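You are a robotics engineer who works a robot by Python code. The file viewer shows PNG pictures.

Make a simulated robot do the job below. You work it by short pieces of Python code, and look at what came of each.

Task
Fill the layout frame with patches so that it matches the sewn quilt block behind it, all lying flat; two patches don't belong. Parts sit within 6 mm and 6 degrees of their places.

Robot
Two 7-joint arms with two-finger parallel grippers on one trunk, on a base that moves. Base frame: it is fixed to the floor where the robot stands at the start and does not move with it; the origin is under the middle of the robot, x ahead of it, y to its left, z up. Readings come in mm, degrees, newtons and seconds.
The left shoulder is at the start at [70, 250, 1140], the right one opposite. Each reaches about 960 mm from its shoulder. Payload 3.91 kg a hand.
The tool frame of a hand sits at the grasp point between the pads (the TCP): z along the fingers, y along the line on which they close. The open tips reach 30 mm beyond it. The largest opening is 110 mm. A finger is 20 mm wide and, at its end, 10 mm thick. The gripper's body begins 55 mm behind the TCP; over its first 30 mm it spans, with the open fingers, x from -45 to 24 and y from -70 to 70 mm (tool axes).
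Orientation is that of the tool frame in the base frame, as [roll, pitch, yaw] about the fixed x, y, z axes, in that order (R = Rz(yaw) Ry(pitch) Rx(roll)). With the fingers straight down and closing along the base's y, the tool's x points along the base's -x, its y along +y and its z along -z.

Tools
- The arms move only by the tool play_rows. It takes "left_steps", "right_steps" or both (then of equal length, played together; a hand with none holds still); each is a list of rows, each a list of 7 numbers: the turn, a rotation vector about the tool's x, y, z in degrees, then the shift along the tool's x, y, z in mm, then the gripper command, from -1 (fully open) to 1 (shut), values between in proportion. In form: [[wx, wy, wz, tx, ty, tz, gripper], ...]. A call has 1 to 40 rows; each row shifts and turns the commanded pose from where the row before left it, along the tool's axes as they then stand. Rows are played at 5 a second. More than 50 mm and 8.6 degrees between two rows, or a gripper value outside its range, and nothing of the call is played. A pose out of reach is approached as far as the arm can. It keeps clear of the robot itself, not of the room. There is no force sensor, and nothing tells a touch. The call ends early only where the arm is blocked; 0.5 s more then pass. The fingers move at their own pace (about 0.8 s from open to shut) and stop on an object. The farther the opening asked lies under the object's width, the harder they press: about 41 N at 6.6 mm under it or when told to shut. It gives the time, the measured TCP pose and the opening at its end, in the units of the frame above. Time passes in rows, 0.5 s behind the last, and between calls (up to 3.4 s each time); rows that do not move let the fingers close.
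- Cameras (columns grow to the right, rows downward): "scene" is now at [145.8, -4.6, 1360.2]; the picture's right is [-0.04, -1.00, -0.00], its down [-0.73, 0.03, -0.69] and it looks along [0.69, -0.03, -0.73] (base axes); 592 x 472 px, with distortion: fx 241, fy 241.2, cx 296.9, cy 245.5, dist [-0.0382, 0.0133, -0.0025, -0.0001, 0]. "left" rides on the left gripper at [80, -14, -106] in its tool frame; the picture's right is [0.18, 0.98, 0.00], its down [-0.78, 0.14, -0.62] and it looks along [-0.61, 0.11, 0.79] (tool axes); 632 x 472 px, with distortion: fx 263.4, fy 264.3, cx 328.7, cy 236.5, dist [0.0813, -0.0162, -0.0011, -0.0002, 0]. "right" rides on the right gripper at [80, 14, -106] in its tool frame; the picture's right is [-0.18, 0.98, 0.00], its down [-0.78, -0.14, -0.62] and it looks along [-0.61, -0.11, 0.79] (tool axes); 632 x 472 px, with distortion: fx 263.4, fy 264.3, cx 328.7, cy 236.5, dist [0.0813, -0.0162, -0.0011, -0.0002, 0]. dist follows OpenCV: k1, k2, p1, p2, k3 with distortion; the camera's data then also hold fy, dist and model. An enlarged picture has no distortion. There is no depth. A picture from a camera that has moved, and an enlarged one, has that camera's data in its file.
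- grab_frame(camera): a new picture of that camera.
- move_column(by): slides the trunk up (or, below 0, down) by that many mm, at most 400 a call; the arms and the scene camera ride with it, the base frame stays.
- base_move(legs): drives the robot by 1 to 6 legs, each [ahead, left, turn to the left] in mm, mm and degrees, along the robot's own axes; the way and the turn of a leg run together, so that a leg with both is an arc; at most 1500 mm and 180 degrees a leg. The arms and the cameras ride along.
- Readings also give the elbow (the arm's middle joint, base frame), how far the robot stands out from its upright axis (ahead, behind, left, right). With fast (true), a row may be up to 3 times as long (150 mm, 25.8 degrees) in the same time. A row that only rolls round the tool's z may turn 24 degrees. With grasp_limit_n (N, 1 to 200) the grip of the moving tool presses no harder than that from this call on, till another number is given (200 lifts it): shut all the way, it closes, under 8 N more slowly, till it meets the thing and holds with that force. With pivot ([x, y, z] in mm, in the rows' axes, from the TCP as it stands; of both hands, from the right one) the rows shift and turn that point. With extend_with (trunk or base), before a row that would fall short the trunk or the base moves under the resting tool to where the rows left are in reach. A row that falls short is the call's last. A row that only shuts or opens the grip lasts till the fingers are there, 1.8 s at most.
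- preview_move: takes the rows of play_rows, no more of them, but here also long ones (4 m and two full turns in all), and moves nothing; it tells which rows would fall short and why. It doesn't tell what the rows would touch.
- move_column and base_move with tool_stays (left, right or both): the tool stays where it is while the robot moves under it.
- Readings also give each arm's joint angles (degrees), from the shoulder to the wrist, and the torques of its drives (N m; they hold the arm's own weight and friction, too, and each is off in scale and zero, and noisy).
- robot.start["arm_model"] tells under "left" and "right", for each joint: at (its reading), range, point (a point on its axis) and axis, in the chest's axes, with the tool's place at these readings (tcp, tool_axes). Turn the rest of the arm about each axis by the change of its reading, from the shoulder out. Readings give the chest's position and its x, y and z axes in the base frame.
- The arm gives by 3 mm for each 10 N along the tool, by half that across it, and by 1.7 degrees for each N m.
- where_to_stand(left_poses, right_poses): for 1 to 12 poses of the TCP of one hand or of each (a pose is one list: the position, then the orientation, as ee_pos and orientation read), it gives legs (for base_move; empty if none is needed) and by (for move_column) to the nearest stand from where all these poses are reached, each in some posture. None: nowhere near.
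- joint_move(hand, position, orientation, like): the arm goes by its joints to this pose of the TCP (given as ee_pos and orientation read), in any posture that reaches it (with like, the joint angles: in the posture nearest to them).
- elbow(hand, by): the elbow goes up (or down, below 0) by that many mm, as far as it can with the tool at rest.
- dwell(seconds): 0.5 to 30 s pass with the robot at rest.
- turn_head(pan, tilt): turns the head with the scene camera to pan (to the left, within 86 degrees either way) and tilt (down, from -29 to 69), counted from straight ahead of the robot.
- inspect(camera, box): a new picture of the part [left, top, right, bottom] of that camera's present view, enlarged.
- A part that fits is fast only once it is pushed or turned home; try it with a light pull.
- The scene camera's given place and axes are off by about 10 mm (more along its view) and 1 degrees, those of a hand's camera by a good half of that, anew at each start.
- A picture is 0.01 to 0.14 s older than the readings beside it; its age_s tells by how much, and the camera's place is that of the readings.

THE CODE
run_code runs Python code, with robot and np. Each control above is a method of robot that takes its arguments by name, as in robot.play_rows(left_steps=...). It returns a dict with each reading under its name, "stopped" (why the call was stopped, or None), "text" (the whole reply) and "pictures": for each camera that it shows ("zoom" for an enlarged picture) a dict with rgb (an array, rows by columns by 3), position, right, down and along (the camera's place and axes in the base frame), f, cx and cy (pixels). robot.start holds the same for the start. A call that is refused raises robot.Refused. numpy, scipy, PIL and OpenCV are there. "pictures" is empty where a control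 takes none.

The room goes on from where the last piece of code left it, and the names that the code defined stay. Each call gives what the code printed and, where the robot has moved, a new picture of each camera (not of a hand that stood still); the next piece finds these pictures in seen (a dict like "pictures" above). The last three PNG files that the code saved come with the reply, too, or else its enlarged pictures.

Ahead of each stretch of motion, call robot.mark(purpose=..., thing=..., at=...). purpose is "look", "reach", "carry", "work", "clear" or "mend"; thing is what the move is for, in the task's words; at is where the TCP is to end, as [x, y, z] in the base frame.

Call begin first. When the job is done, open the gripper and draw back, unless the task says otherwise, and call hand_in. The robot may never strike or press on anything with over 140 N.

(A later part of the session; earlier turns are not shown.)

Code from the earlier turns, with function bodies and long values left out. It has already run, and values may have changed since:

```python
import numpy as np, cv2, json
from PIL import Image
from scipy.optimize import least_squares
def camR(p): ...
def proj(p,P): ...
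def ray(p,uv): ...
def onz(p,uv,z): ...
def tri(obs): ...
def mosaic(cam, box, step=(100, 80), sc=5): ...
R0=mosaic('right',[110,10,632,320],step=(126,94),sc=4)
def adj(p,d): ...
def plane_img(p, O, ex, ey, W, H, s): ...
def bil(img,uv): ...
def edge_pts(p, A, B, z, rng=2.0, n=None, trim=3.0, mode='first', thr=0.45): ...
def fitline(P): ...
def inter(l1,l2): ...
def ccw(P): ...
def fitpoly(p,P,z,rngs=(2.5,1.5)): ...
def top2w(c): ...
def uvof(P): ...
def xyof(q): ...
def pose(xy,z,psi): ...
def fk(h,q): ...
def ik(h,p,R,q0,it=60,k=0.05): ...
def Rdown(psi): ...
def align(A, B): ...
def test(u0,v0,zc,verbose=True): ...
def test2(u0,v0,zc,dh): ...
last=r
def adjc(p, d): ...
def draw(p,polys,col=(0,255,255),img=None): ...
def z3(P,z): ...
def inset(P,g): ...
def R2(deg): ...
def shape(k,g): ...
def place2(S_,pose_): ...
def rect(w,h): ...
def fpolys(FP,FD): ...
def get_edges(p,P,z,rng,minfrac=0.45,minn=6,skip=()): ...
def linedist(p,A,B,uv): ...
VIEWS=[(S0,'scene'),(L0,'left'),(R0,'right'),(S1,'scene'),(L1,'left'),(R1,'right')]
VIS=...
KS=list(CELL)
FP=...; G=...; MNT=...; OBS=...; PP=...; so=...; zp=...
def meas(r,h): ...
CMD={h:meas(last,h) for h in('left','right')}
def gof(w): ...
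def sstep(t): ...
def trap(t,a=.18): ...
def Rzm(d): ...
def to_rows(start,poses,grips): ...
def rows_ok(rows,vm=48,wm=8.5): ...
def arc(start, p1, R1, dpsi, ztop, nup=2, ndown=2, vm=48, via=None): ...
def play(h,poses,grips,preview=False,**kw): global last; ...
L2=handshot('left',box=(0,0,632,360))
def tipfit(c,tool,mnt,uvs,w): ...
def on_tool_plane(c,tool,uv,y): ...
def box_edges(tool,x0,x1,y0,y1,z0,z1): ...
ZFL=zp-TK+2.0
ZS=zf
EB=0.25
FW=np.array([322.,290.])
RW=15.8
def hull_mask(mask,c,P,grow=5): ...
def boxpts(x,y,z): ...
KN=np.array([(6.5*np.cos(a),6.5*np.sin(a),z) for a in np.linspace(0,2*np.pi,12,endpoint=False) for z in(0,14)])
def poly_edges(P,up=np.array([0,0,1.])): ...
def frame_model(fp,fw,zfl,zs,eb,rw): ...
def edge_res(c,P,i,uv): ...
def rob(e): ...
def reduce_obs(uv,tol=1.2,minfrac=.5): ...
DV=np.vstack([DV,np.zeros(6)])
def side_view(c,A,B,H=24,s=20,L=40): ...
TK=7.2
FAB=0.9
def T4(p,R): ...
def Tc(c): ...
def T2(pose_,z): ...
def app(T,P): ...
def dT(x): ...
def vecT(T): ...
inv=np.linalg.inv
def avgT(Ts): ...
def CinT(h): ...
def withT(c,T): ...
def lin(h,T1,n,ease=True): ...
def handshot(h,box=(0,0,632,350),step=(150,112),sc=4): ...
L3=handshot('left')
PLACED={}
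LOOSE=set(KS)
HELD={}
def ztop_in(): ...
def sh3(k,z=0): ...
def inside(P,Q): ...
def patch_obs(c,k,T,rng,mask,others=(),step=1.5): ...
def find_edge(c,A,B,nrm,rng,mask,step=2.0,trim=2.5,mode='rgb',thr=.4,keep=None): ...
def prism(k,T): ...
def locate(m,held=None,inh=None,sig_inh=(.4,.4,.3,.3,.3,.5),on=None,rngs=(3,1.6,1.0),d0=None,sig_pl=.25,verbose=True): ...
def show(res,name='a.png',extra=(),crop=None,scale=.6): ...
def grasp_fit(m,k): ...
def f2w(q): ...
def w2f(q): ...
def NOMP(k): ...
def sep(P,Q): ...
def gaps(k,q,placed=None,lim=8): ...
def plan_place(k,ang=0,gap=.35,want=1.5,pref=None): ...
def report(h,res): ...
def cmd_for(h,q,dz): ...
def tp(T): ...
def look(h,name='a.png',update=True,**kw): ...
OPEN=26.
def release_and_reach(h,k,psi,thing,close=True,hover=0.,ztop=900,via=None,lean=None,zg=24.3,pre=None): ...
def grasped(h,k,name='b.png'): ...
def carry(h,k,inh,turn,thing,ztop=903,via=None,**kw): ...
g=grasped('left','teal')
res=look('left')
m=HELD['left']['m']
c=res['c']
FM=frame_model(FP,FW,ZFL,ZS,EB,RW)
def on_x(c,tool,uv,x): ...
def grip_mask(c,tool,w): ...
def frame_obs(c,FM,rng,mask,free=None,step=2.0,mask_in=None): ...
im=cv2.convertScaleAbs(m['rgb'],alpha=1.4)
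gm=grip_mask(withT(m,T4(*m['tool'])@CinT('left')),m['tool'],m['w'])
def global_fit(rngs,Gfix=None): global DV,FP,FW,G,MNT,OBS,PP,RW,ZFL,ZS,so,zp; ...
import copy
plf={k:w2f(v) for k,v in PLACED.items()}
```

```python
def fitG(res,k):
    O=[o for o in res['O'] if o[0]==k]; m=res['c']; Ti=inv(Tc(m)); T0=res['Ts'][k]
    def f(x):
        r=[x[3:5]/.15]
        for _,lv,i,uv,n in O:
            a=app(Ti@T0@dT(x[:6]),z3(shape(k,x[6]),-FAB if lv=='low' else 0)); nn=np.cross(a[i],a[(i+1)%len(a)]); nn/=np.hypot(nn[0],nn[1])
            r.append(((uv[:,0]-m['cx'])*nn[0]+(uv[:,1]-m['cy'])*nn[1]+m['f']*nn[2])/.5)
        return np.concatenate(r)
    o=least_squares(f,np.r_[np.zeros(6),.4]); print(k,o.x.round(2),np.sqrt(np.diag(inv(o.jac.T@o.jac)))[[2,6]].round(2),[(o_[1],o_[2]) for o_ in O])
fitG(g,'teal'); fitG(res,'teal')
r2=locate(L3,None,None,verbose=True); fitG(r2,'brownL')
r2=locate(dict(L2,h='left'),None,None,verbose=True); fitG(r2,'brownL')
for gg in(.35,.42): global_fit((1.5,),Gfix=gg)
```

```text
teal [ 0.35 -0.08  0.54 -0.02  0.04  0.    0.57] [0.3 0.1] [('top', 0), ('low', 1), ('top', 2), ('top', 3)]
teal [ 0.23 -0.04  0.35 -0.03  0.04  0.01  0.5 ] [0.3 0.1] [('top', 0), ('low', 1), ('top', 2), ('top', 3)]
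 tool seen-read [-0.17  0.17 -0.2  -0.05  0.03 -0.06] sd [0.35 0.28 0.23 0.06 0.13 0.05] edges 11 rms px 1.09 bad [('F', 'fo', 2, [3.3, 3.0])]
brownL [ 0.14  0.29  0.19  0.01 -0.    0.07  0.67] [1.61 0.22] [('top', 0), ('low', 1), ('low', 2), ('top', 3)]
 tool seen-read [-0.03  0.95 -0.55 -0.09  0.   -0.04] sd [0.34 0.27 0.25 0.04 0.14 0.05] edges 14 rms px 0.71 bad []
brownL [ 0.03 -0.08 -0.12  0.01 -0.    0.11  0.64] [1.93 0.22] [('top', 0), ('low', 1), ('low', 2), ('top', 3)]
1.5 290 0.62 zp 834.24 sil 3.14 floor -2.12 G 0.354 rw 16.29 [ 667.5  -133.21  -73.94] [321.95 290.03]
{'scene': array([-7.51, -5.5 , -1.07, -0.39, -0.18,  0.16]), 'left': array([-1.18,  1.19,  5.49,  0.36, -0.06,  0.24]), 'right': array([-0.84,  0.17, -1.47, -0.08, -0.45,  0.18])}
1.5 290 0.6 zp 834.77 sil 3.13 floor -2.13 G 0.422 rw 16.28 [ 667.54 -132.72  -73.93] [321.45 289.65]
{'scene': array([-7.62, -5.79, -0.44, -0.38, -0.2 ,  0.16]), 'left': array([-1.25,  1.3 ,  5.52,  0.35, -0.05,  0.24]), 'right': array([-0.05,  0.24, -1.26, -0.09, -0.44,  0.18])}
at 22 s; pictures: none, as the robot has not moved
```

```python
global_fit((1.5,),Gfix=.48)
PLACED['medL']=f2w(np.r_[NOMP('medL')[:2]+[-.65,-.95],plf['medL'][2]])
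TH=FP[2]+90
import inspect as _i
def locate(m,held=None,inh=None,sig_inh=(.3,.3,.2,.25,.25,.5),on=None,rngs=(3,1.6,1.0),d0=None,sig_pl=.2,verbose=True):
    h=m['h']; Ci=CinT(h); Tt0=T4(*m['tool'])
    cm=withT(m,Tt0@Ci); gm=grip_mask(cm,m['tool'],m['w'])
    st={k:(PP[k],zp,.5) for k in LOOSE if k!=held}; st.update({k:(v,ztop_in(),sig_pl) for k,v in PLACED.items() if k!=held})
    st={k:v for k,v in st.items() if np.linalg.norm(v[0][:2]-Tt0[:2,3])<300}
    ks=list(st); x=np.zeros(12+3*len(ks)); FM=frame_model(FP,FW,ZFL,ZS,EB,RW)
    if d0 is not None: x[:6]=d0
    def poses(x):
        Tt=Tt0@dT(x[:6]); Ts={k:T2(st[k][0]+x[12+3*j:15+3*j],st[k][1]) for j,k in enumerate(ks)}
        if held: Ts[held]=Tt@inh@dT(x[6:12])
        return Tt,Ts
    for rng in rngs:
        Tt,Ts=poses(x); c=withT(m,Tt@Ci)
        m1=gm.copy()
        if held: hull_mask(m1,c,app(Ts[held],KN),3)
        m2=m1.copy()
        if held: hull_mask(m2,c,prism(held,Ts[held]),4)
        for k in ks: hull_mask(m2,c,app(Ts[k],KN),3)
        m3=m2.copy()
        for k in ks:
            if k in PLACED: hull_mask(m3,c,prism(k,Ts[k]),3)
        ob=[('F',k,i,uv) for k,i,uv in frame_obs(c,FM,rng,m2,mask_in=m3)]
        for k in ks:
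            oth=[app(Ts[j],sh3(j)) for j in ks if j!=k and j in PLACED] if k in PLACED else ()
            ob+=patch_obs(c,k,Ts[k],rng,m2,oth)
        if held: ob+=patch_obs(c,held,Ts[held],rng,m1,step=.8)
        O=[]
        for k,lv,i,uv in ob:
            q=reduce_obs(uv)
            if q: O.append((k,lv,i,q[0],q[1]))
        def eres(x):
            Tt,Ts=poses(x); Ti=inv(Tt@Ci); r=[]
            for k,lv,i,uv,n in O:
                a=app(Ti,FM[lv]) if k=='F' else app(Ti@Ts[k],sh3(k,-FAB if lv=='low' else 0))
                p_,q_=a[i],a[(i+1)%len(a)]; nn=np.array([p_[1]*q_[2]-p_[2]*q_[1],p_[2]*q_[0]-p_[0]*q_[2],p_[0]*q_[1]-p_[1]*q_[0]]); nn/=np.hypot(nn[0],nn[1])
                r.append((uv[:,0]-m['cx'])*nn[0]+(uv[:,1]-m['cy'])*nn[1]+m['f']*nn[2])
            return np.array(r).reshape(-1,2),Ts
        wt=np.array([min(1,np.sqrt(o[4]/14))*(.7 if o[0]=='F' else 1) for o in O])[:,None]
        def res(x):
            e,Ts=eres(x); r=[x[:6]/[1.2,1.2,.7,.15,.15,.3],x[6:12]/np.array(sig_inh)]
            r+=[x[12+3*j:15+3*j]/st[k][2] for j,k in enumerate(ks)]
            if on is not None: r.append([(Ts[held][2,3]-on)/.1,Ts[held][0,2]/.001,Ts[held][1,2]/.001])
            r.append((rob(e/(1.0*rng))*1.4*rng*wt).ravel()); return np.concatenate(r)
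        s_=least_squares(res,x,max_nfev=30); x=s_.x
    Tt,Ts=poses(x); e,_=eres(x); sd=np.sqrt(np.diag(np.linalg.inv(s_.jac.T@s_.jac)))
    if verbose:
        print(' tool seen-read',x[:6].round(2),'sd',sd[:3].round(2),'edges',len(O),'rms px',np.sqrt(np.mean(e**2)).round(2),'bad',[(o[0],o[1],o[2],ee.round(1).tolist()) for o,ee in zip(O,e) if np.abs(ee).max()>2.2])
        if held: print(' held',held,'d',x[6:12].round(2),'sd',sd[6:12].round(2),'in tool',(inv(Tt)@Ts[held])[:3,3].round(2),'edges',[(o[2],o[4]) for o in O if o[0]==held])
    return dict(Tt=Tt,Ts=Ts,x=x,O=O,e=e,c=withT(m,Tt@Ci),inh=(inv(Tt)@Ts[held]) if held else None,ks=ks,sd=sd)
g=dict(grasp_fit(g['m'],'teal'),m=g['m']); HELD['left']['inh0']=g['inh']
res=look('left')
```

```text
1.5 290 0.59 zp 835.23 sil 3.13 floor -2.18 G 0.480 rw 16.23 [ 667.57 -132.36  -73.93] [321.09 289.34]
{'scene': array([-7.76, -6.  ,  0.06, -0.38, -0.2 ,  0.17]), 'left': array([-1.31,  1.43,  5.52,  0.34, -0.04,  0.24]), 'right': array([ 0.54,  0.24, -1.1 , -0.09, -0.43,  0.18])}
 tool seen-read [-1.31  1.22  0.39 -0.06  0.06 -0.05] sd [0.34 0.51 0.14] edges 11 rms px 0.37 bad []
 held teal d [ 1.6   0.07  0.36  0.09  0.02 -0.01] sd [0.08 0.06 0.12 0.08 0.1  0.08] in tool [ 0.82 -0.81 23.21] edges [(0, 58), (1, 128), (2, 58), (3, 49)]
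 tool seen-read [ 0.47  0.7   0.76 -0.12  0.05 -0.05] sd [0.31 0.33 0.32] edges 15 rms px 0.97 bad [('F', 'fo', 2, [2.3, 2.1]), ('F', 'fi', 3, [2.4, 2.4])]
 held teal d [-0.02  0.04  0.   -0.03 -0.12  0.08] sd [0.08 0.07 0.11 0.17 0.17 0.1 ] in tool [ 0.79 -0.84 23.21] edges [(0, 58), (1, 128), (2, 58), (3, 50)]
  seen-cmd (frame axes) [ 1.37 -1.93 -0.53] yaw -0.18
  teal off nominal [ 2.43 -0.64 -0.12] height 8.99 corners [9.1 9.2 8.9 8.8] gaps {'S': 0.46, 'medL': 3.93}
at 22 s; pictures: a.png
```

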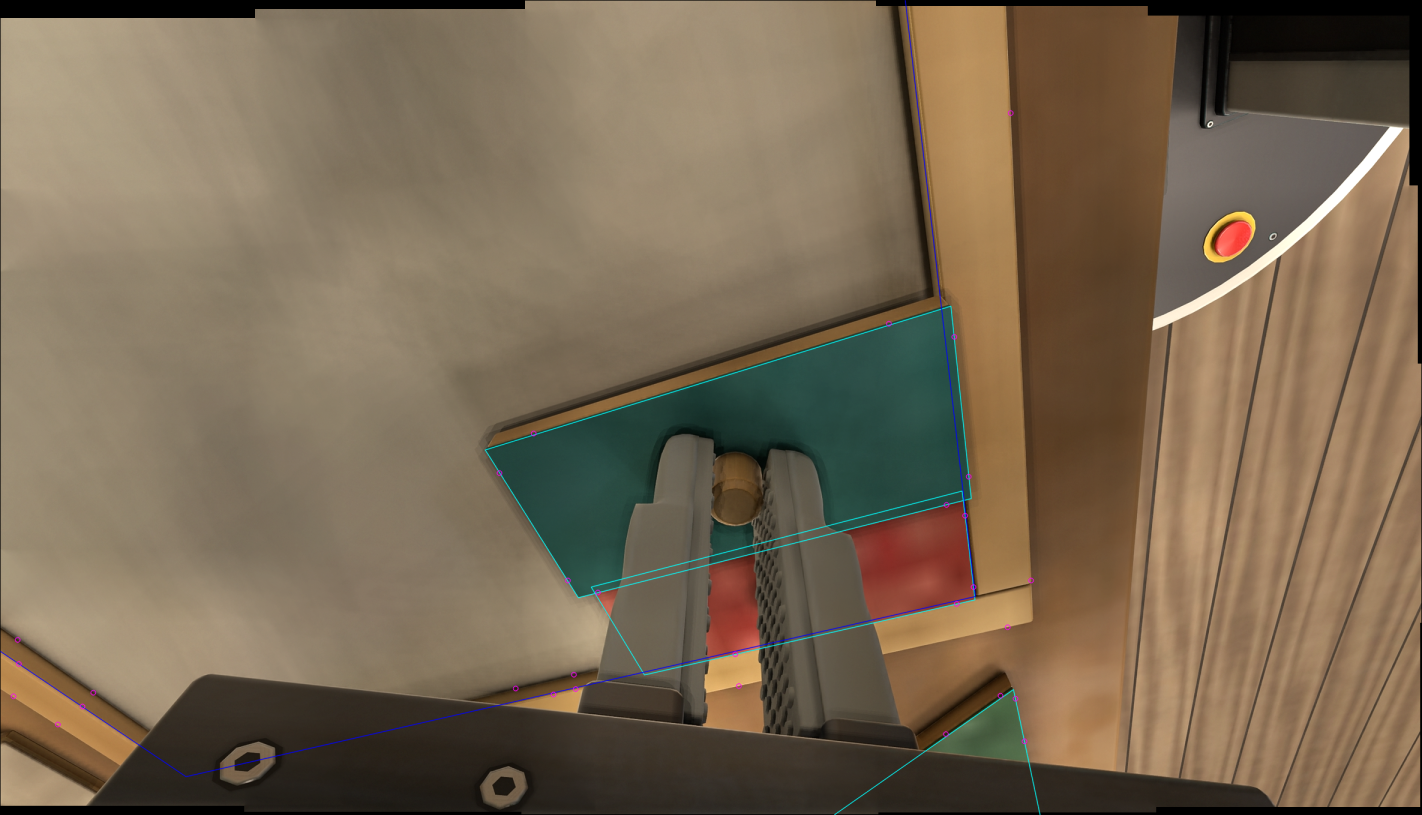

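```python
def setdown(h,gap=.3,want=2.0,pref=None,dzf=.2):
    H_=HELD[h]; k=H_['k']; fin,ap,cl=plan_place(k,H_['ang'],gap=gap,want=want,pref=pref)
    z0=H_['res']['Ts'][k][2,3]-ztop_in()
    print(' plan fin',(fin-NOMP(k))[:2].round(1),'approach',(ap-NOMP(k))[:2].round(1),'room',round(cl,2))
    wp=[(ap,max(z0-.5,TK+1.3)),(ap,5.5),(ap,2.0),(ap*.8+fin*.2,dzf+.5),(ap*.25+fin*.75,dzf+.1),(fin,dzf)]
    if np.linalg.norm(ap-fin)<.8: wp=wp[:3]+[(fin,dzf)]
    play(h,[tp(cmd_for(h,q,dz)) for q,dz in wp],[1.]*len(wp))
    return look(h,rngs=(2.2,1.4,1.0))
res=setdown('left')
```

```text
plan fin [-1.  -0.8] approach [0.5 0.9] room 2.05
left 6 rows t 23.5 pos [551.1 -64.5 864.3] err [-1.33 -2.53  0.12] [ 0.14  0.09 -0.35] w 11.2 q [85.8, 13.3, -100.4, 121.2, -99.6, 82.7, -12.2] elbow [527.5, 302.6, 1107.6] chest [199.6, -157.1, 1140.1]
 tool seen-read [-0.39  0.56 -0.25  0.02 -0.07 -0.09] sd [0.27 0.22 0.2 ] edges 15 rms px 0.82 bad [('F', 'fo', 2, [2.4, 2.0])]
 held teal d [-0.02  0.08 -0.02 -0.03 -0.12  0.12] sd [0.08 0.07 0.11 0.17 0.17 0.1 ] in tool [ 0.77 -0.88 23.23] edges [(0, 58), (1, 128), (2, 58), (3, 49)]
  seen-cmd (frame axes) [ 1.46 -2.3   0.37] yaw -0.26
  teal off nominal [-1.08 -1.02 -0.04] height 1.07 corners [1.  0.7 1.1 1.4] gaps {'S': 0.12, 'medL': 0.45}
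at 23 s; pictures: scene, left, a.png
```

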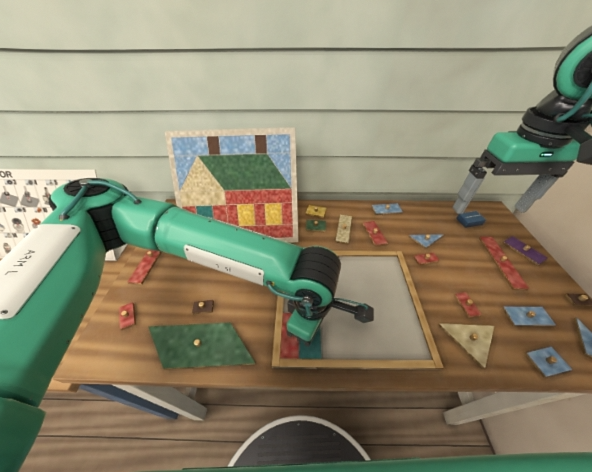

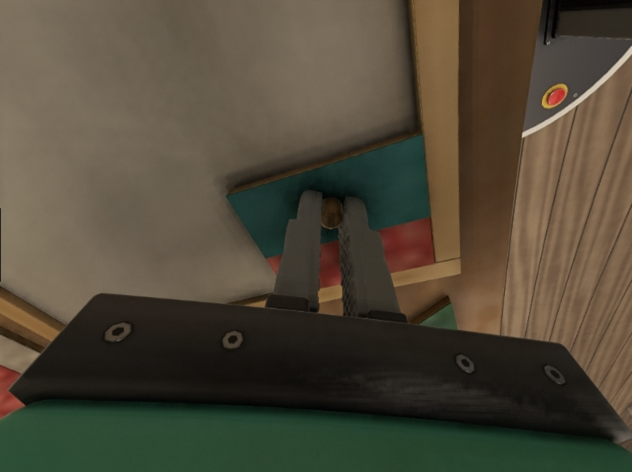

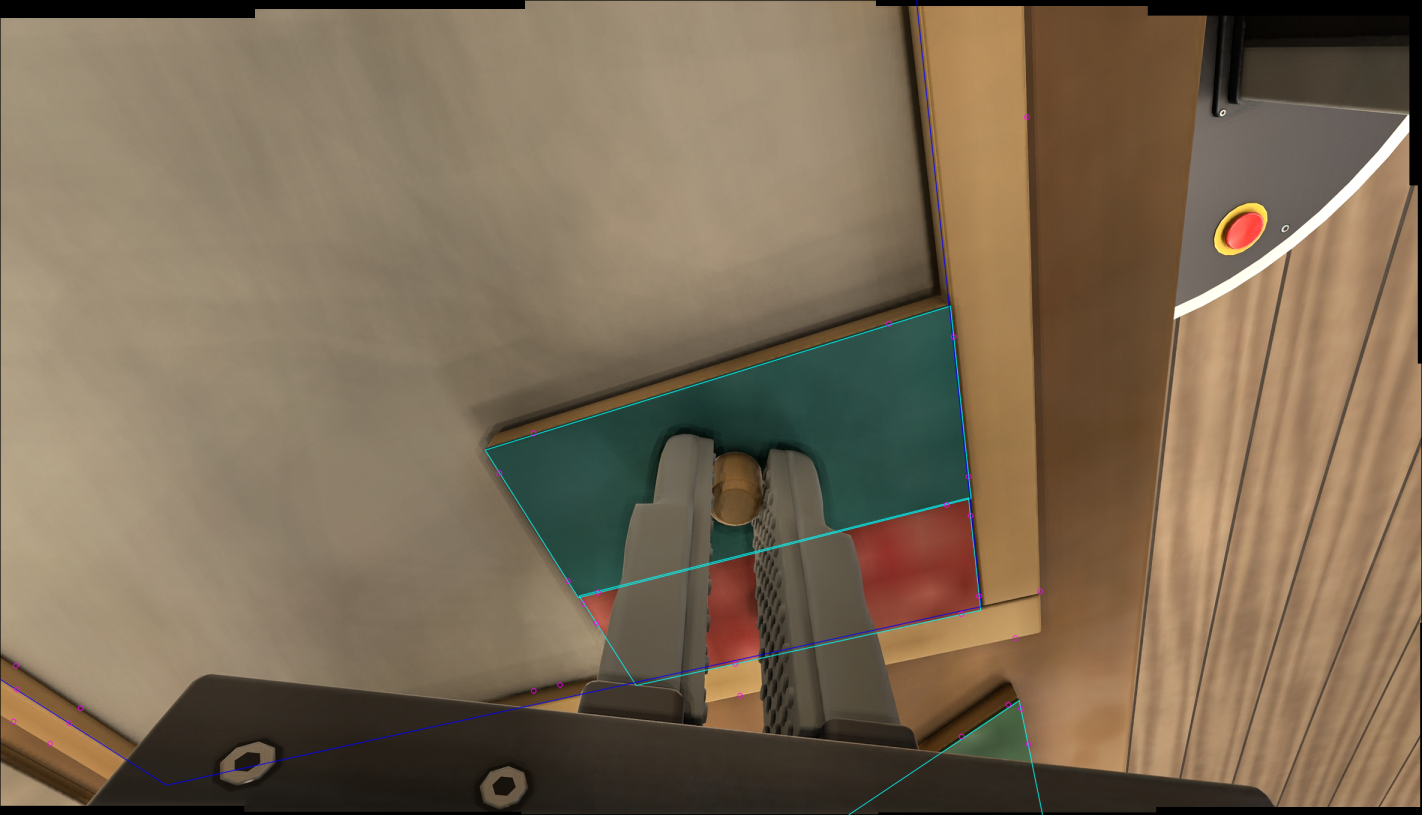

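```python
release_and_reach('left','longL',62,'long red strip under the windows',zg=25.0)
gL=grasped('left','longL')
CMD['right']=meas(last,'right'); print(CMD['right'][0])
release_and_reach('right','medB',-10,'red patch right of the door',close=False,hover=20,zg=25.0)
mR=handshot('right'); resR=locate(mR); show(resR,'a.png')
print('medB in tool',(inv(resR['Tt'])@resR['Ts']['medB'])[:3,3].round(2))
```

```text
left 3 rows t 24.7 pos [551.6 -63.4 886.7] err [-0.83 -1.43  0.8 ] [-0.21 -0.15 -0.35] w 26.1 q [87.4, 13.8, -98.3, 122.0, -97.2, 83.7, -12.3] elbow [525.1, 305.0, 1119.1] chest [199.5, -157.1, 1140.1]
left 18 rows t 30.5 pos [644.4 441.2 860.7] err [-0.05 -1.46  0.47] [-0.29  0.06  0.03] w 11.4 q [87.6, 58.7, -99.7, 88.6, -90.8, 78.2, -90.9] elbow [284.4, 490.8, 1127.0] chest [199.3, -154.7, 1141.8]
 tool seen-read [-0.13 -0.47  0.08 -0.18  0.05 -0.  ] sd [0.68 0.58 0.13] edges 7 rms px 0.14 bad []
 held longL d [ 0.49 -1.08  0.08 -0.03 -0.18 -0.03] sd [0.11 0.07 0.08 0.12 0.08 0.06] in tool [-0.79 -0.89 25.39] edges [(0, 236), (1, 48), (2, 164), (3, 48)]
[ 769.9 -338.2 1110.3]
right 11 rows t 33.3 pos [ 933.7 -175.6  883. ] err [0.54 0.45 2.77] [ 0.22 -0.18  0.13] w 71.1 q [81.7, 39.0, -85.4, 79.4, -96.4, 87.8, -126.8] elbow [723.0, -487.9, 1091.2] chest [198.8, -152.4, 1133.8]
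 tool seen-read [-0.72 -0.52  0.8   0.32  0.13  0.07] sd [0.2  0.19 0.15] edges 20 rms px 1.09 bad [('F', 'fi', 2, [-2.4, -2.5]), ('strip', 'top', 2, [0.8, 3.1]), ('yelB', 'low', 0, [-4.4, 0.1])]
medB in tool [ 1.43  0.26 46.97]
at 34 s; pictures: scene, right, left, b.png, a.png
```

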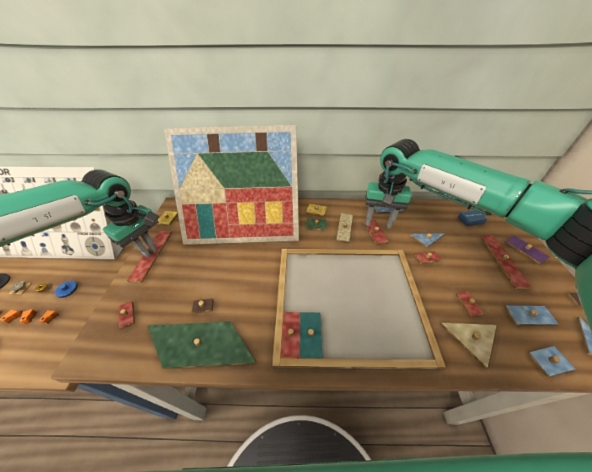

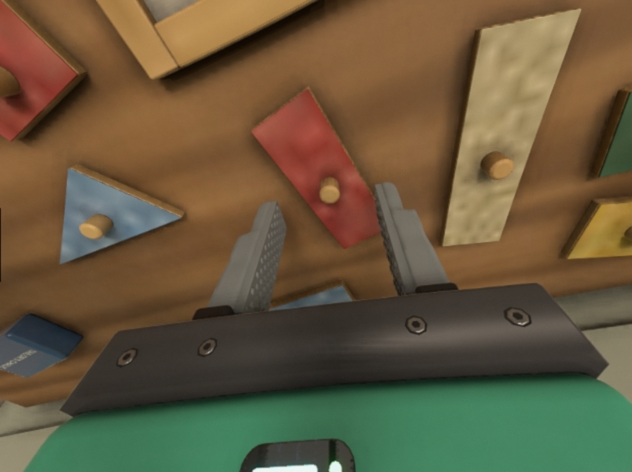

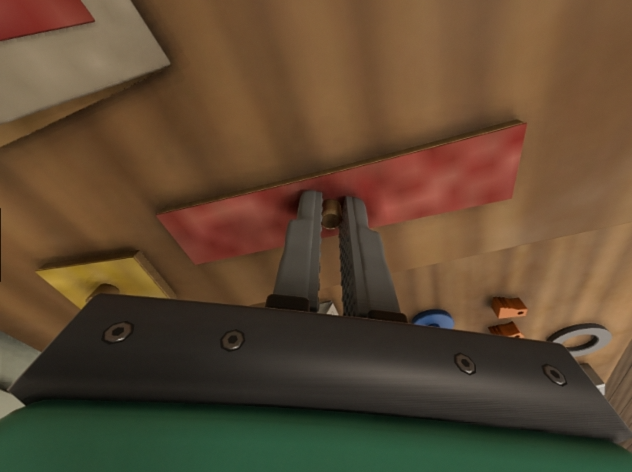

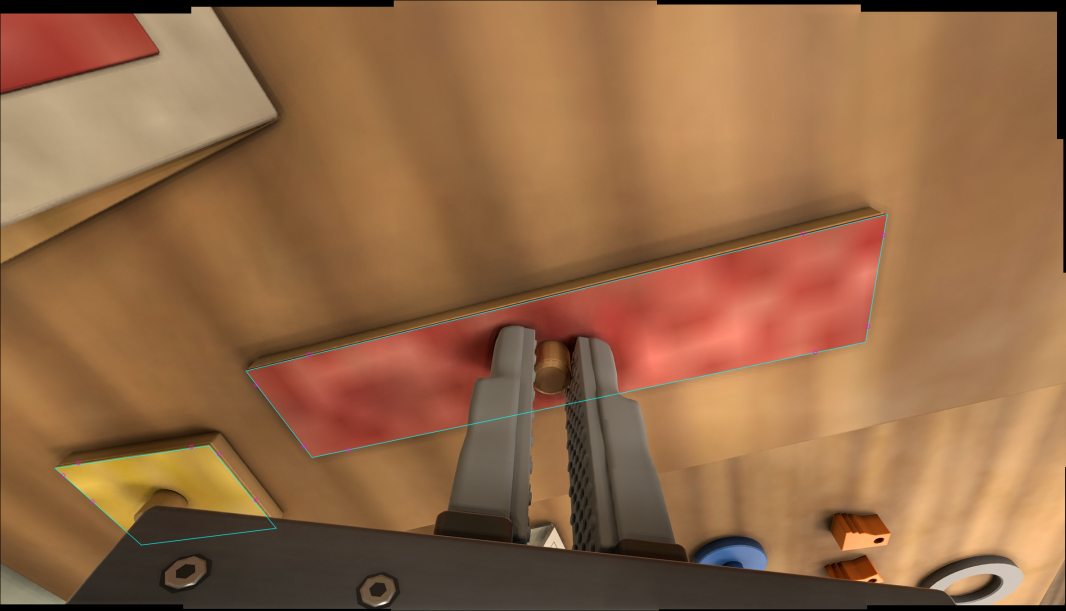

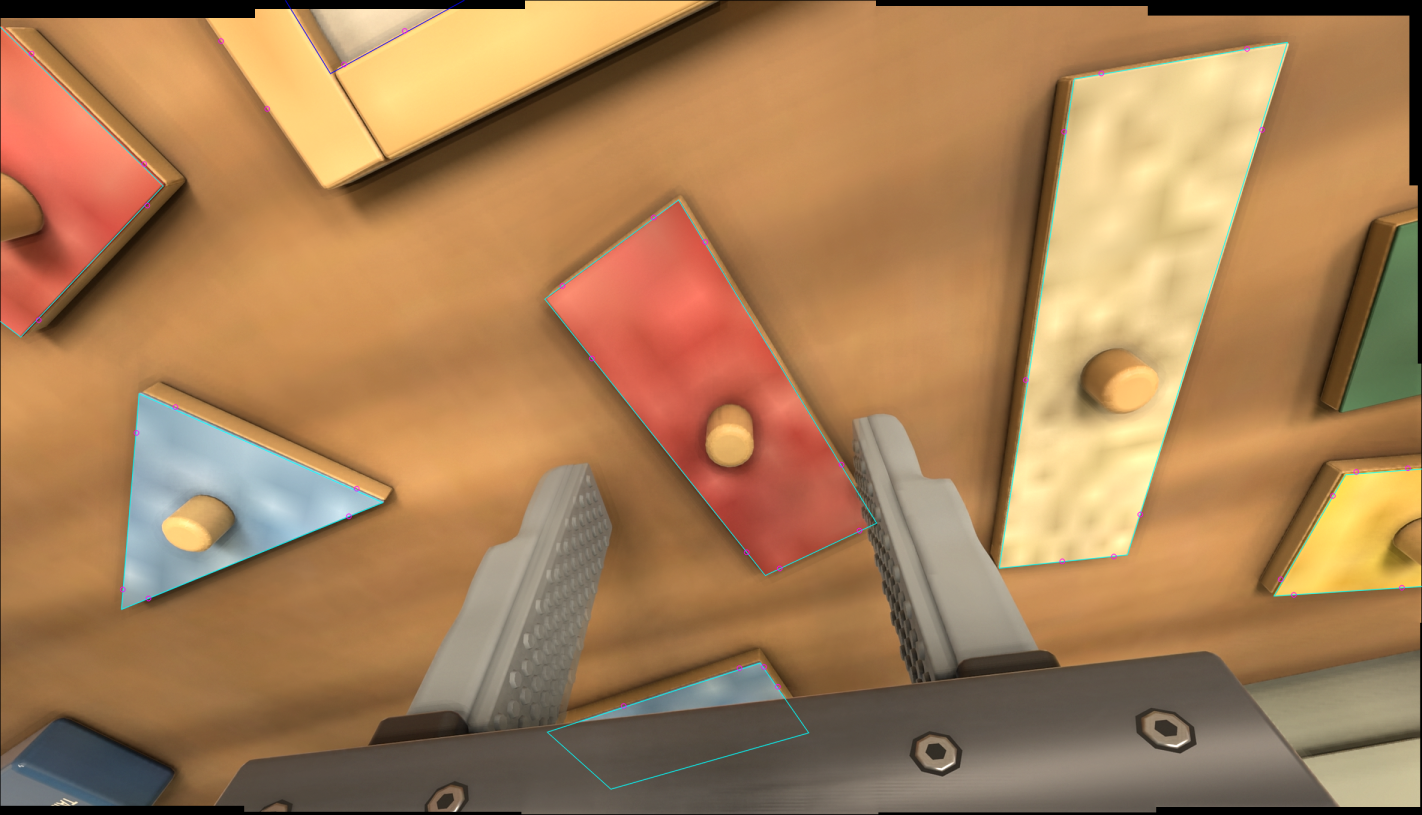

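```python
print(last['left_ee_pos'],last['left_grip_width'],CMD['left'][0])
def grasp_from_hover(h,k,res,thing,zg=25.0,n=3,lean=None):
    R1=CMD[h][1]; knob=res['Ts'][k][:3,3]+[0,0,7]
    goal=T4(knob-R1[:,2]*(zg-7),R1); T1=T4(*CMD[h])@inv(res['Tt'])@goal
    robot.mark(purpose='reach',thing=thing,at=T1[:3,3].tolist())
    ps=lin(h,T1,n); ps+=[ps[-1]]*2
    play(h,ps,[gof(OPEN)]*(n+1)+[1.],grasp_limit_n=15)
grasp_from_hover('right','medB',resR,'red patch right of the door')
g=grasped('right','medB')
```

```text
[644.3, 441.6, 860.4] 11.4 [644.44647811 442.65862655 860.22807325]
right 5 rows t 37.5 pos [ 932.2 -173.4  861.3] err [0.46 2.6  3.04] [0.07 0.04 0.2 ] w 11.2 q [80.0, 38.6, -85.9, 78.8, -97.2, 86.0, -127.0] elbow [724.3, -481.1, 1077.5] chest [198.5, -152.3, 1133.8]
 tool seen-read [-0.25 -1.16  0.79  0.06  0.04 -0.  ] sd [0.1  0.19 0.11] edges 18 rms px 1.38 bad [('F', 'fi', 1, [5.6, 6.0])]
 held medB d [ 0.26 -0.54  0.77  0.05  0.04 -0.01] sd [0.07 0.06 0.13 0.09 0.08 0.08] in tool [-0.31 -0.44 25.29] edges [(0, 43), (1, 70), (2, 11), (3, 91)]
at 38 s; pictures: scene, right, b.png
```

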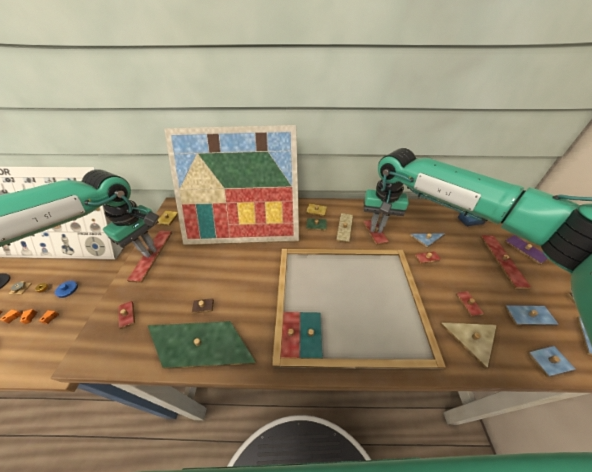

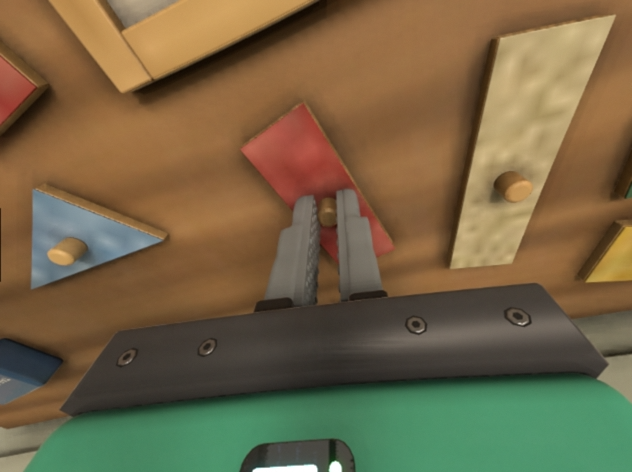

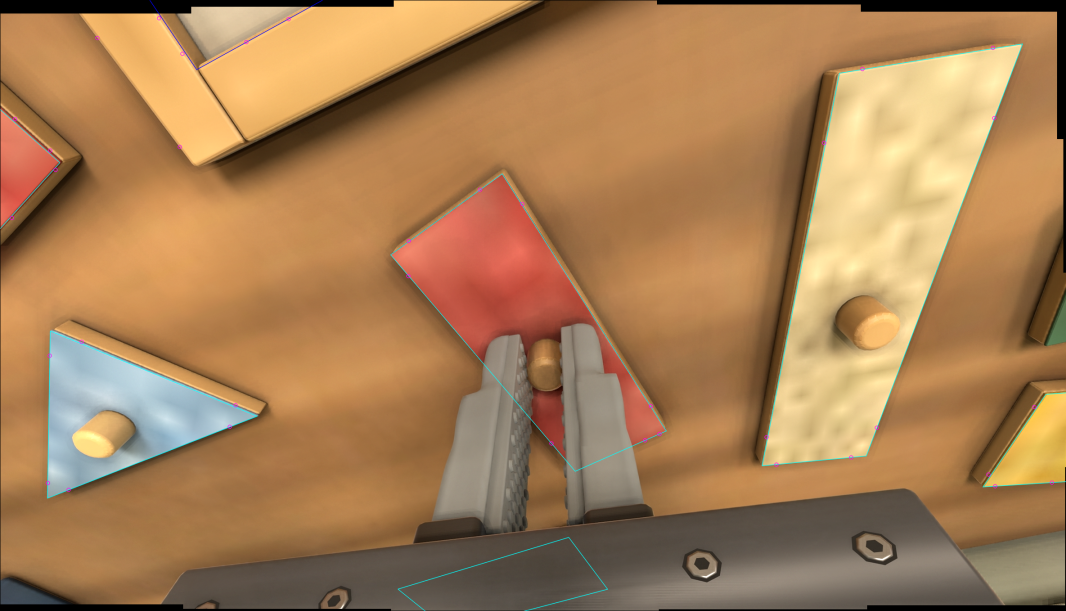

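```python
def resync(h,res): CMD[h]=(res['Tt'][:3,3].copy(),CMD[h][1])
resync('right',g)
carry('right','medB',g['inh'],-12.3,'red patch right of the door')
res=look('right')
```

```text
right 15 rows t 41.7 pos [ 563.4 -109.4  874.9] err [-2.03 -2.19 -0.33] [0.17 0.15 0.14] w 11.2 q [75.8, 32.2, -89.1, 133.4, -103.4, 93.0, -54.2] elbow [727.2, -443.8, 1048.5] chest [200.3, -152.5, 1134.3]
 tool seen-read [0.37 0.06 0.5  0.01 0.01 0.06] sd [0.11 0.13 0.1 ] edges 16 rms px 0.73 bad [('F', 'fb', 1, [-2.3, -2.0])]
 held medB d [ 0.02  0.01  0.16  0.06 -0.08  0.  ] sd [0.07 0.06 0.15 0.16 0.22 0.09] in tool [-0.33 -0.46 25.13] edges [(0, 47), (1, 53), (2, 11), (3, 113)]
  seen-cmd (frame axes) [ 1.35 -2.88 -0.83] yaw 0.08
  medB off nominal [ 1.29 -2.01  0.09] height 9.03 corners [9.1 9.  9.  9. ] gaps {'S': -0.89, 'teal': 3.37}
at 42 s; pictures: scene, right, a.png
```

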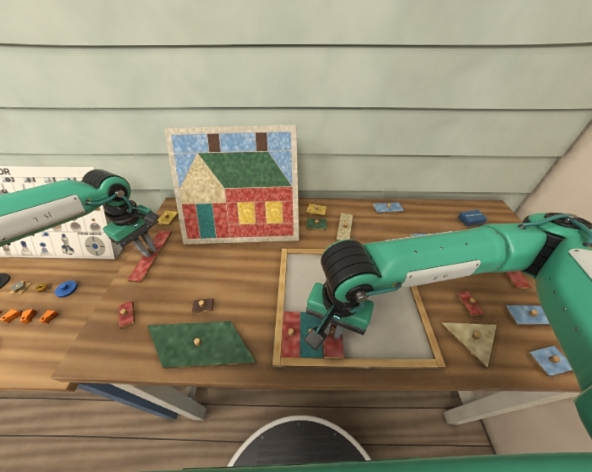

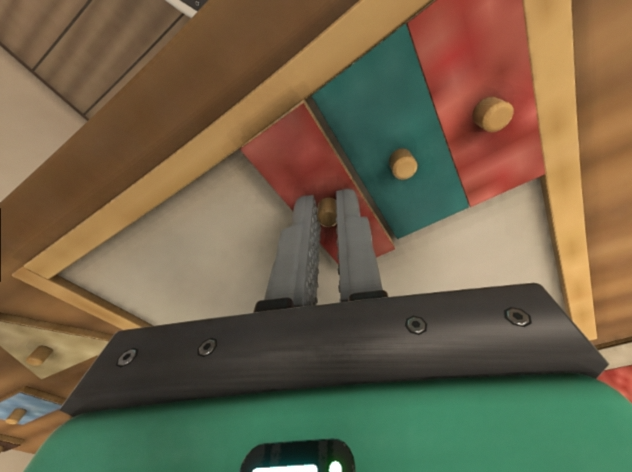

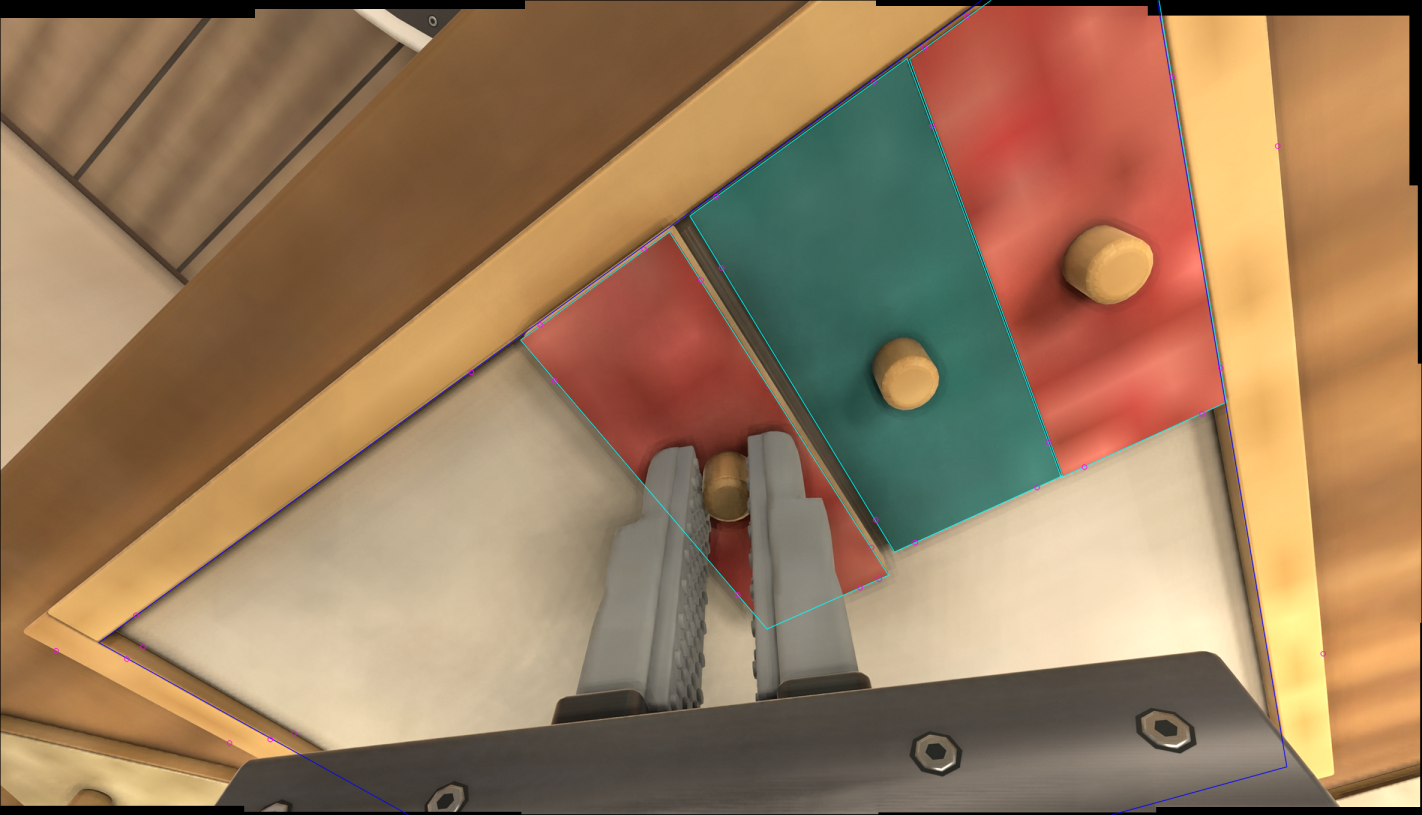

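```python
res=setdown('right',dzf=0.)
```

```text
plan fin [-1.1 -0.8] approach [-0.1  0.9] room 2.05
right 6 rows t 43.0 pos [ 565.  -105.5  865. ] err [-0.93 -0.94 -1.2 ] [0.17 0.23 0.23] w 11.2 q [75.0, 31.7, -89.8, 132.5, -104.7, 92.5, -54.7] elbow [728.7, -437.6, 1042.4] chest [200.4, -152.5, 1134.3]
 tool seen-read [ 0.45 -0.1  -0.19 -0.06 -0.01  0.04] sd [0.1  0.13 0.1 ] edges 15 rms px 0.81 bad [('F', 'fb', 1, [-2.6, -2.2])]
 held medB d [-0.04  0.    0.17  0.23 -0.04 -0.09] sd [0.08 0.06 0.15 0.16 0.23 0.1 ] in tool [-0.29 -0.4  25.12] edges [(0, 37), (1, 64), (2, 11), (3, 113)]
  seen-cmd (frame axes) [ 0.57 -1.62 -1.  ] yaw 0.19
  medB off nominal [-1.95  0.46  0.01] height -0.17 corners [-0.2 -0.3 -0.1 -0. ] gaps {'S': 1.6, 'teal': 0.29}
at 43 s; pictures: scene, right, a.png
```

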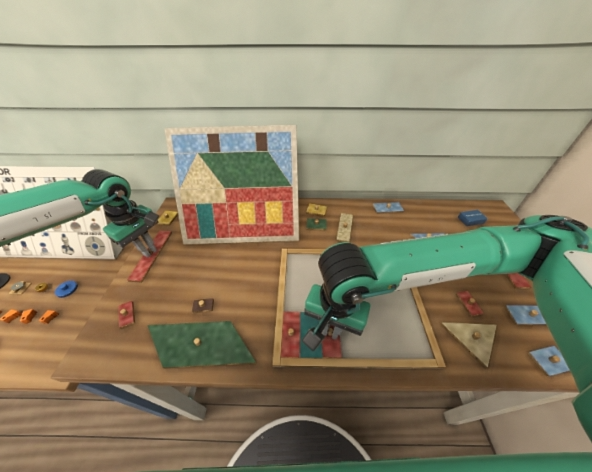

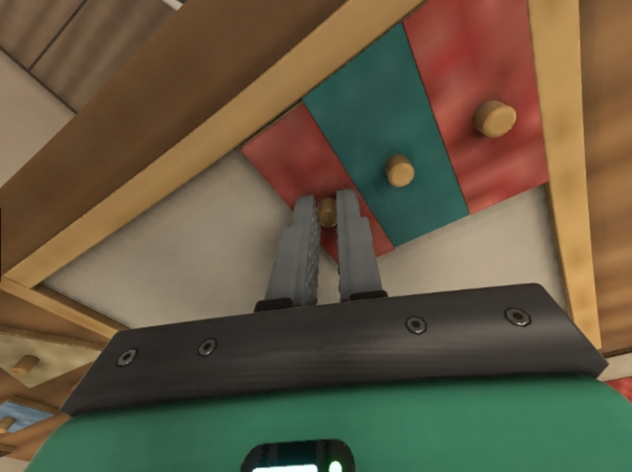

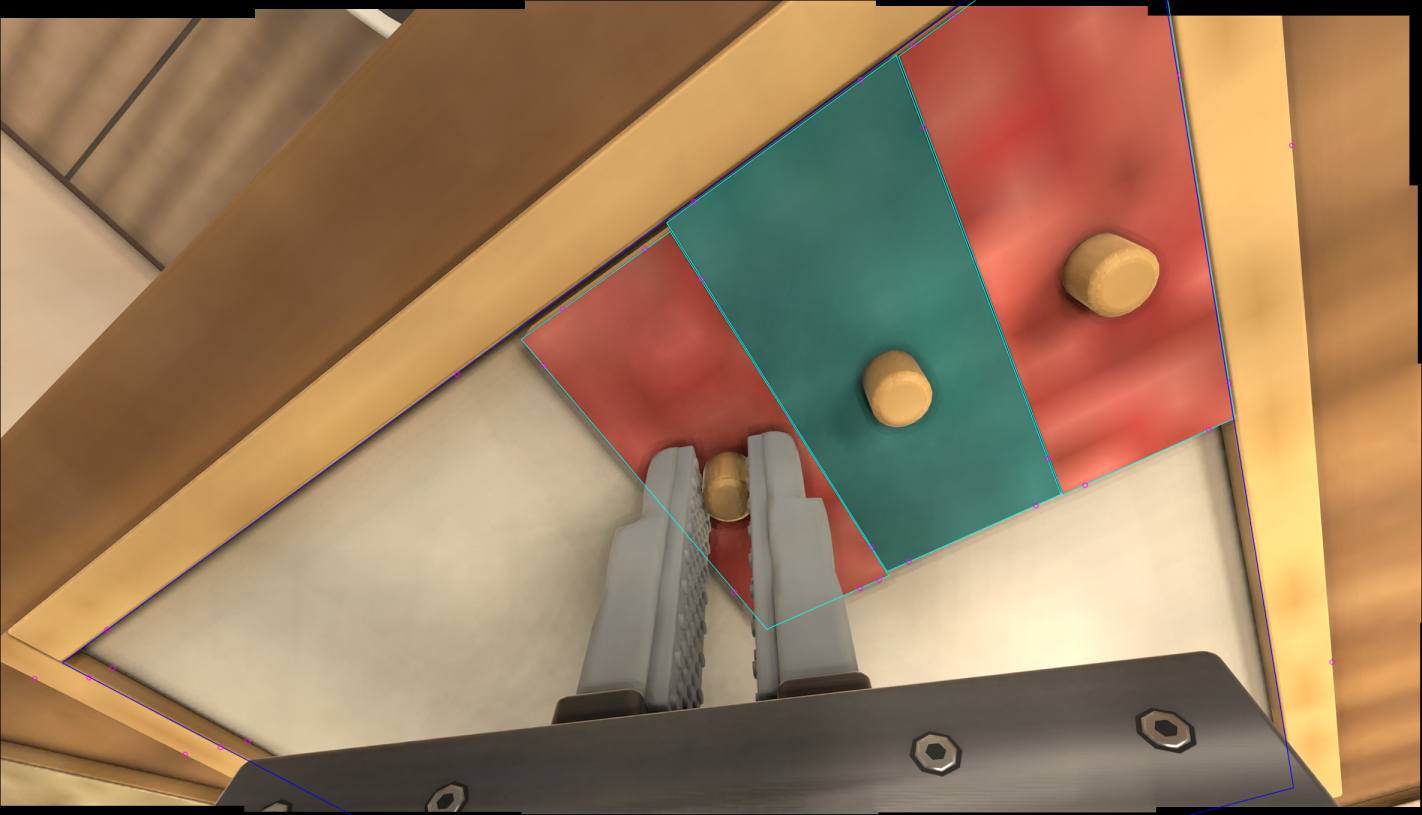

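```python
def nudge(h,da,db,dth=0.,dz=None,n=2):
    H_=HELD[h]; z0=H_['res']['Ts'][H_['k']][2,3]-ztop_in()
    play(h,lin(h,cmd_for(h,H_['q']+[da,db,dth],z0 if dz is None else dz),n),[1.]*n)
    return look(h,rngs=(2.2,1.4,1.0))
res=nudge('right',0.1,-1.5,dz=.2)
```

```text
right 2 rows t 43.6 pos [ 563.2 -105.8  866.7] err [-1.36 -0.8   0.14] [0.42 0.13 0.23] w 11.2 q [75.0, 31.7, -89.8, 132.7, -104.7, 92.5, -54.5] elbow [728.7, -437.6, 1042.4] chest [200.4, -152.5, 1134.3]
 tool seen-read [-0.35 -0.3   1.11  0.02  0.01  0.05] sd [0.1  0.13 0.1 ] edges 15 rms px 0.8 bad [('F', 'fb', 1, [-2.5, -2.2])]
 held medB d [-0.09 -0.02  0.21  0.22 -0.08 -0.12] sd [0.08 0.06 0.15 0.16 0.23 0.1 ] in tool [-0.25 -0.37 25.08] edges [(0, 38), (1, 65), (2, 11), (3, 113)]
  seen-cmd (frame axes) [ 0.79 -1.32 -0.97] yaw 0.18
  medB off nominal [-1.74 -0.72 -0.03] height 0.26 corners [0.2 0.1 0.3 0.4] gaps {'S': 0.42, 'teal': 0.52}
at 44 s; pictures: scene, a.png
```

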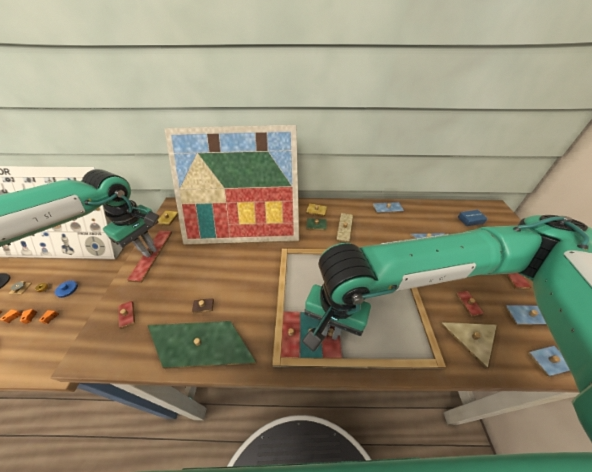

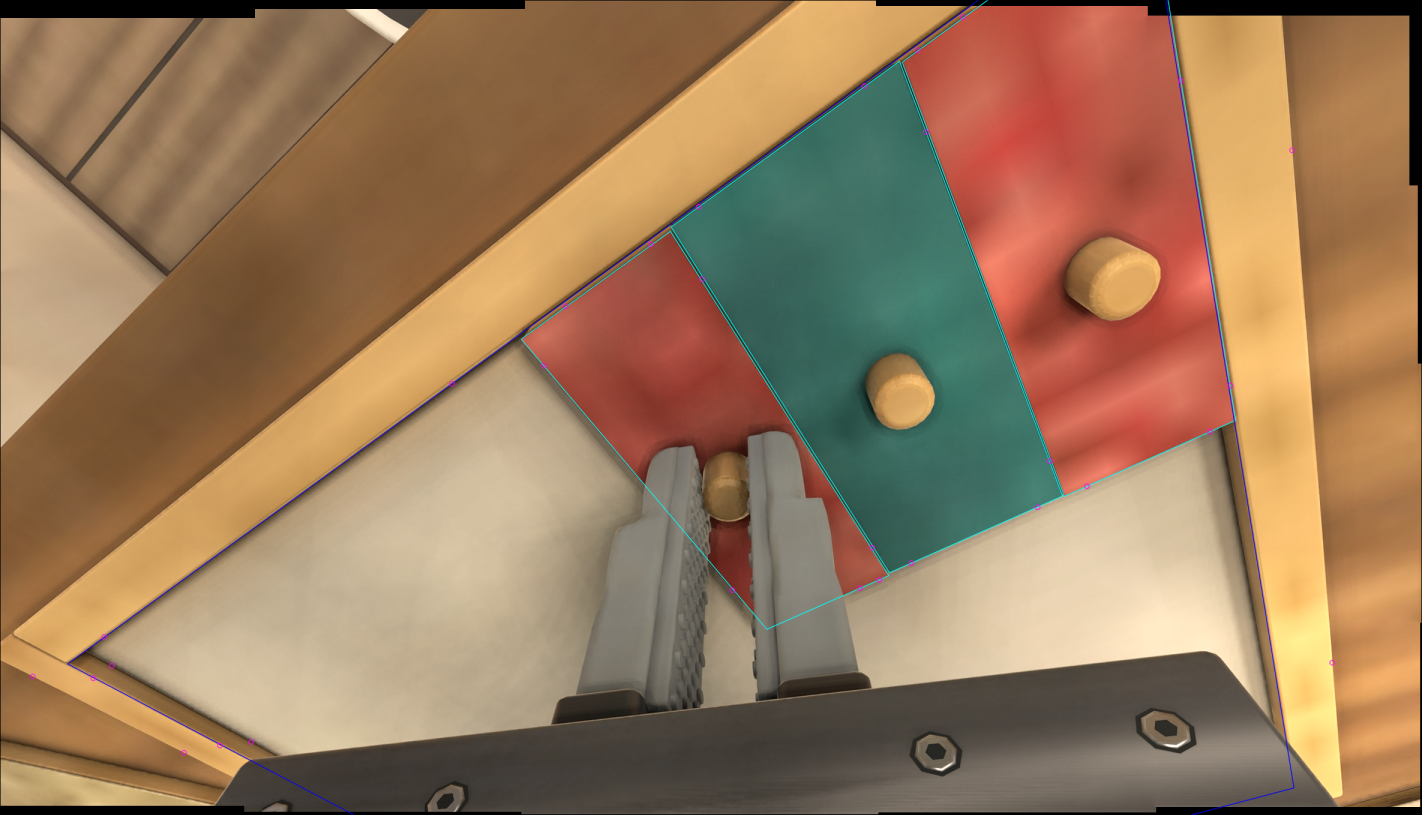

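```python
resync('right',res)
release_and_reach('right','smallB',-70,'small red patch between the windows',zg=24.6)
gR=grasped('right','smallB'); resync('right',gR)
resync('left',gL)
carry('left','longL',gL['inh'],-86.7,'long red strip under the windows')
res=look('left')
```

```text
right 3 rows t 44.8 pos [ 563.2 -106.5  888.3] err [-0.31 -0.38  1.84] [ 0.   -0.02  0.33] w 26.3 q [77.1, 31.3, -88.7, 133.1, -101.8, 93.7, -53.7] elbow [731.5, -436.0, 1059.8] chest [199.3, -153.2, 1137.2]
right 15 rows t 49.8 pos [ 868.  -328.7  858.6] err [ 0.33 -0.08 -1.23] [0.24 0.18 0.03] w 11.2 q [76.7, 62.1, -84.3, 99.7, -97.0, 84.8, -69.5] elbow [647.7, -626.7, 1087.5] chest [199.3, -153.2, 1129.6]
 tool seen-read [-1.03 -0.85 -0.71  0.1   0.08 -0.03] sd [0.07 0.13 0.17] edges 17 rms px 0.98 bad [('F', 'fi', 1, [3.6, 4.0])]
 held smallB d [ 0.88 -1.63 -0.7   0.05  0.11 -0.46] sd [0.1  0.1  0.18 0.11 0.07 0.25] in tool [ 1.88 -0.61 24.08] edges [(0, 38), (1, 30), (2, 12), (3, 23)]
left 22 rows t 55.1 pos [ 564.4 -225.3  875.6] err [-1.67  1.02  0.26] [ 0.06  0.25 -0.01] w 11.5 q [86.4, -10.9, -99.1, 103.0, -95.1, 82.8, -93.0] elbow [575.5, 137.7, 1118.0] chest [201.5, -156.1, 1145.6]
 tool seen-read [-0.29 -0.04 -0.45  0.02 -0.06 -0.14] sd [0.16 0.19 0.13] edges 14 rms px 1.45 bad [('F', 'fi', 0, [3.8, 0.7]), ('F', 'fi', 1, [3.2, 2.4]), ('F', 'fi', 3, [3.1, 3.3]), ('medB', 'low', 0, [-0.0, -2.4])]
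 held longL d [-0.  0. -0. -0.  0.  0.] sd [0.3  0.3  0.2  0.25 0.25 0.5 ] in tool [-0.79 -0.89 25.39] edges []
  seen-cmd (frame axes) [-1.29 -1.08  0.71] yaw 0.14
  longL off nominal [-2.13 -0.45  0.14] height 10.4 corners [10.6 10.3 10.2 10.5] gaps {'E': 3.11, 'S': 0.47, 'medB': 0.52}
at 55 s; pictures: scene, right, left, b.png, a.png
```

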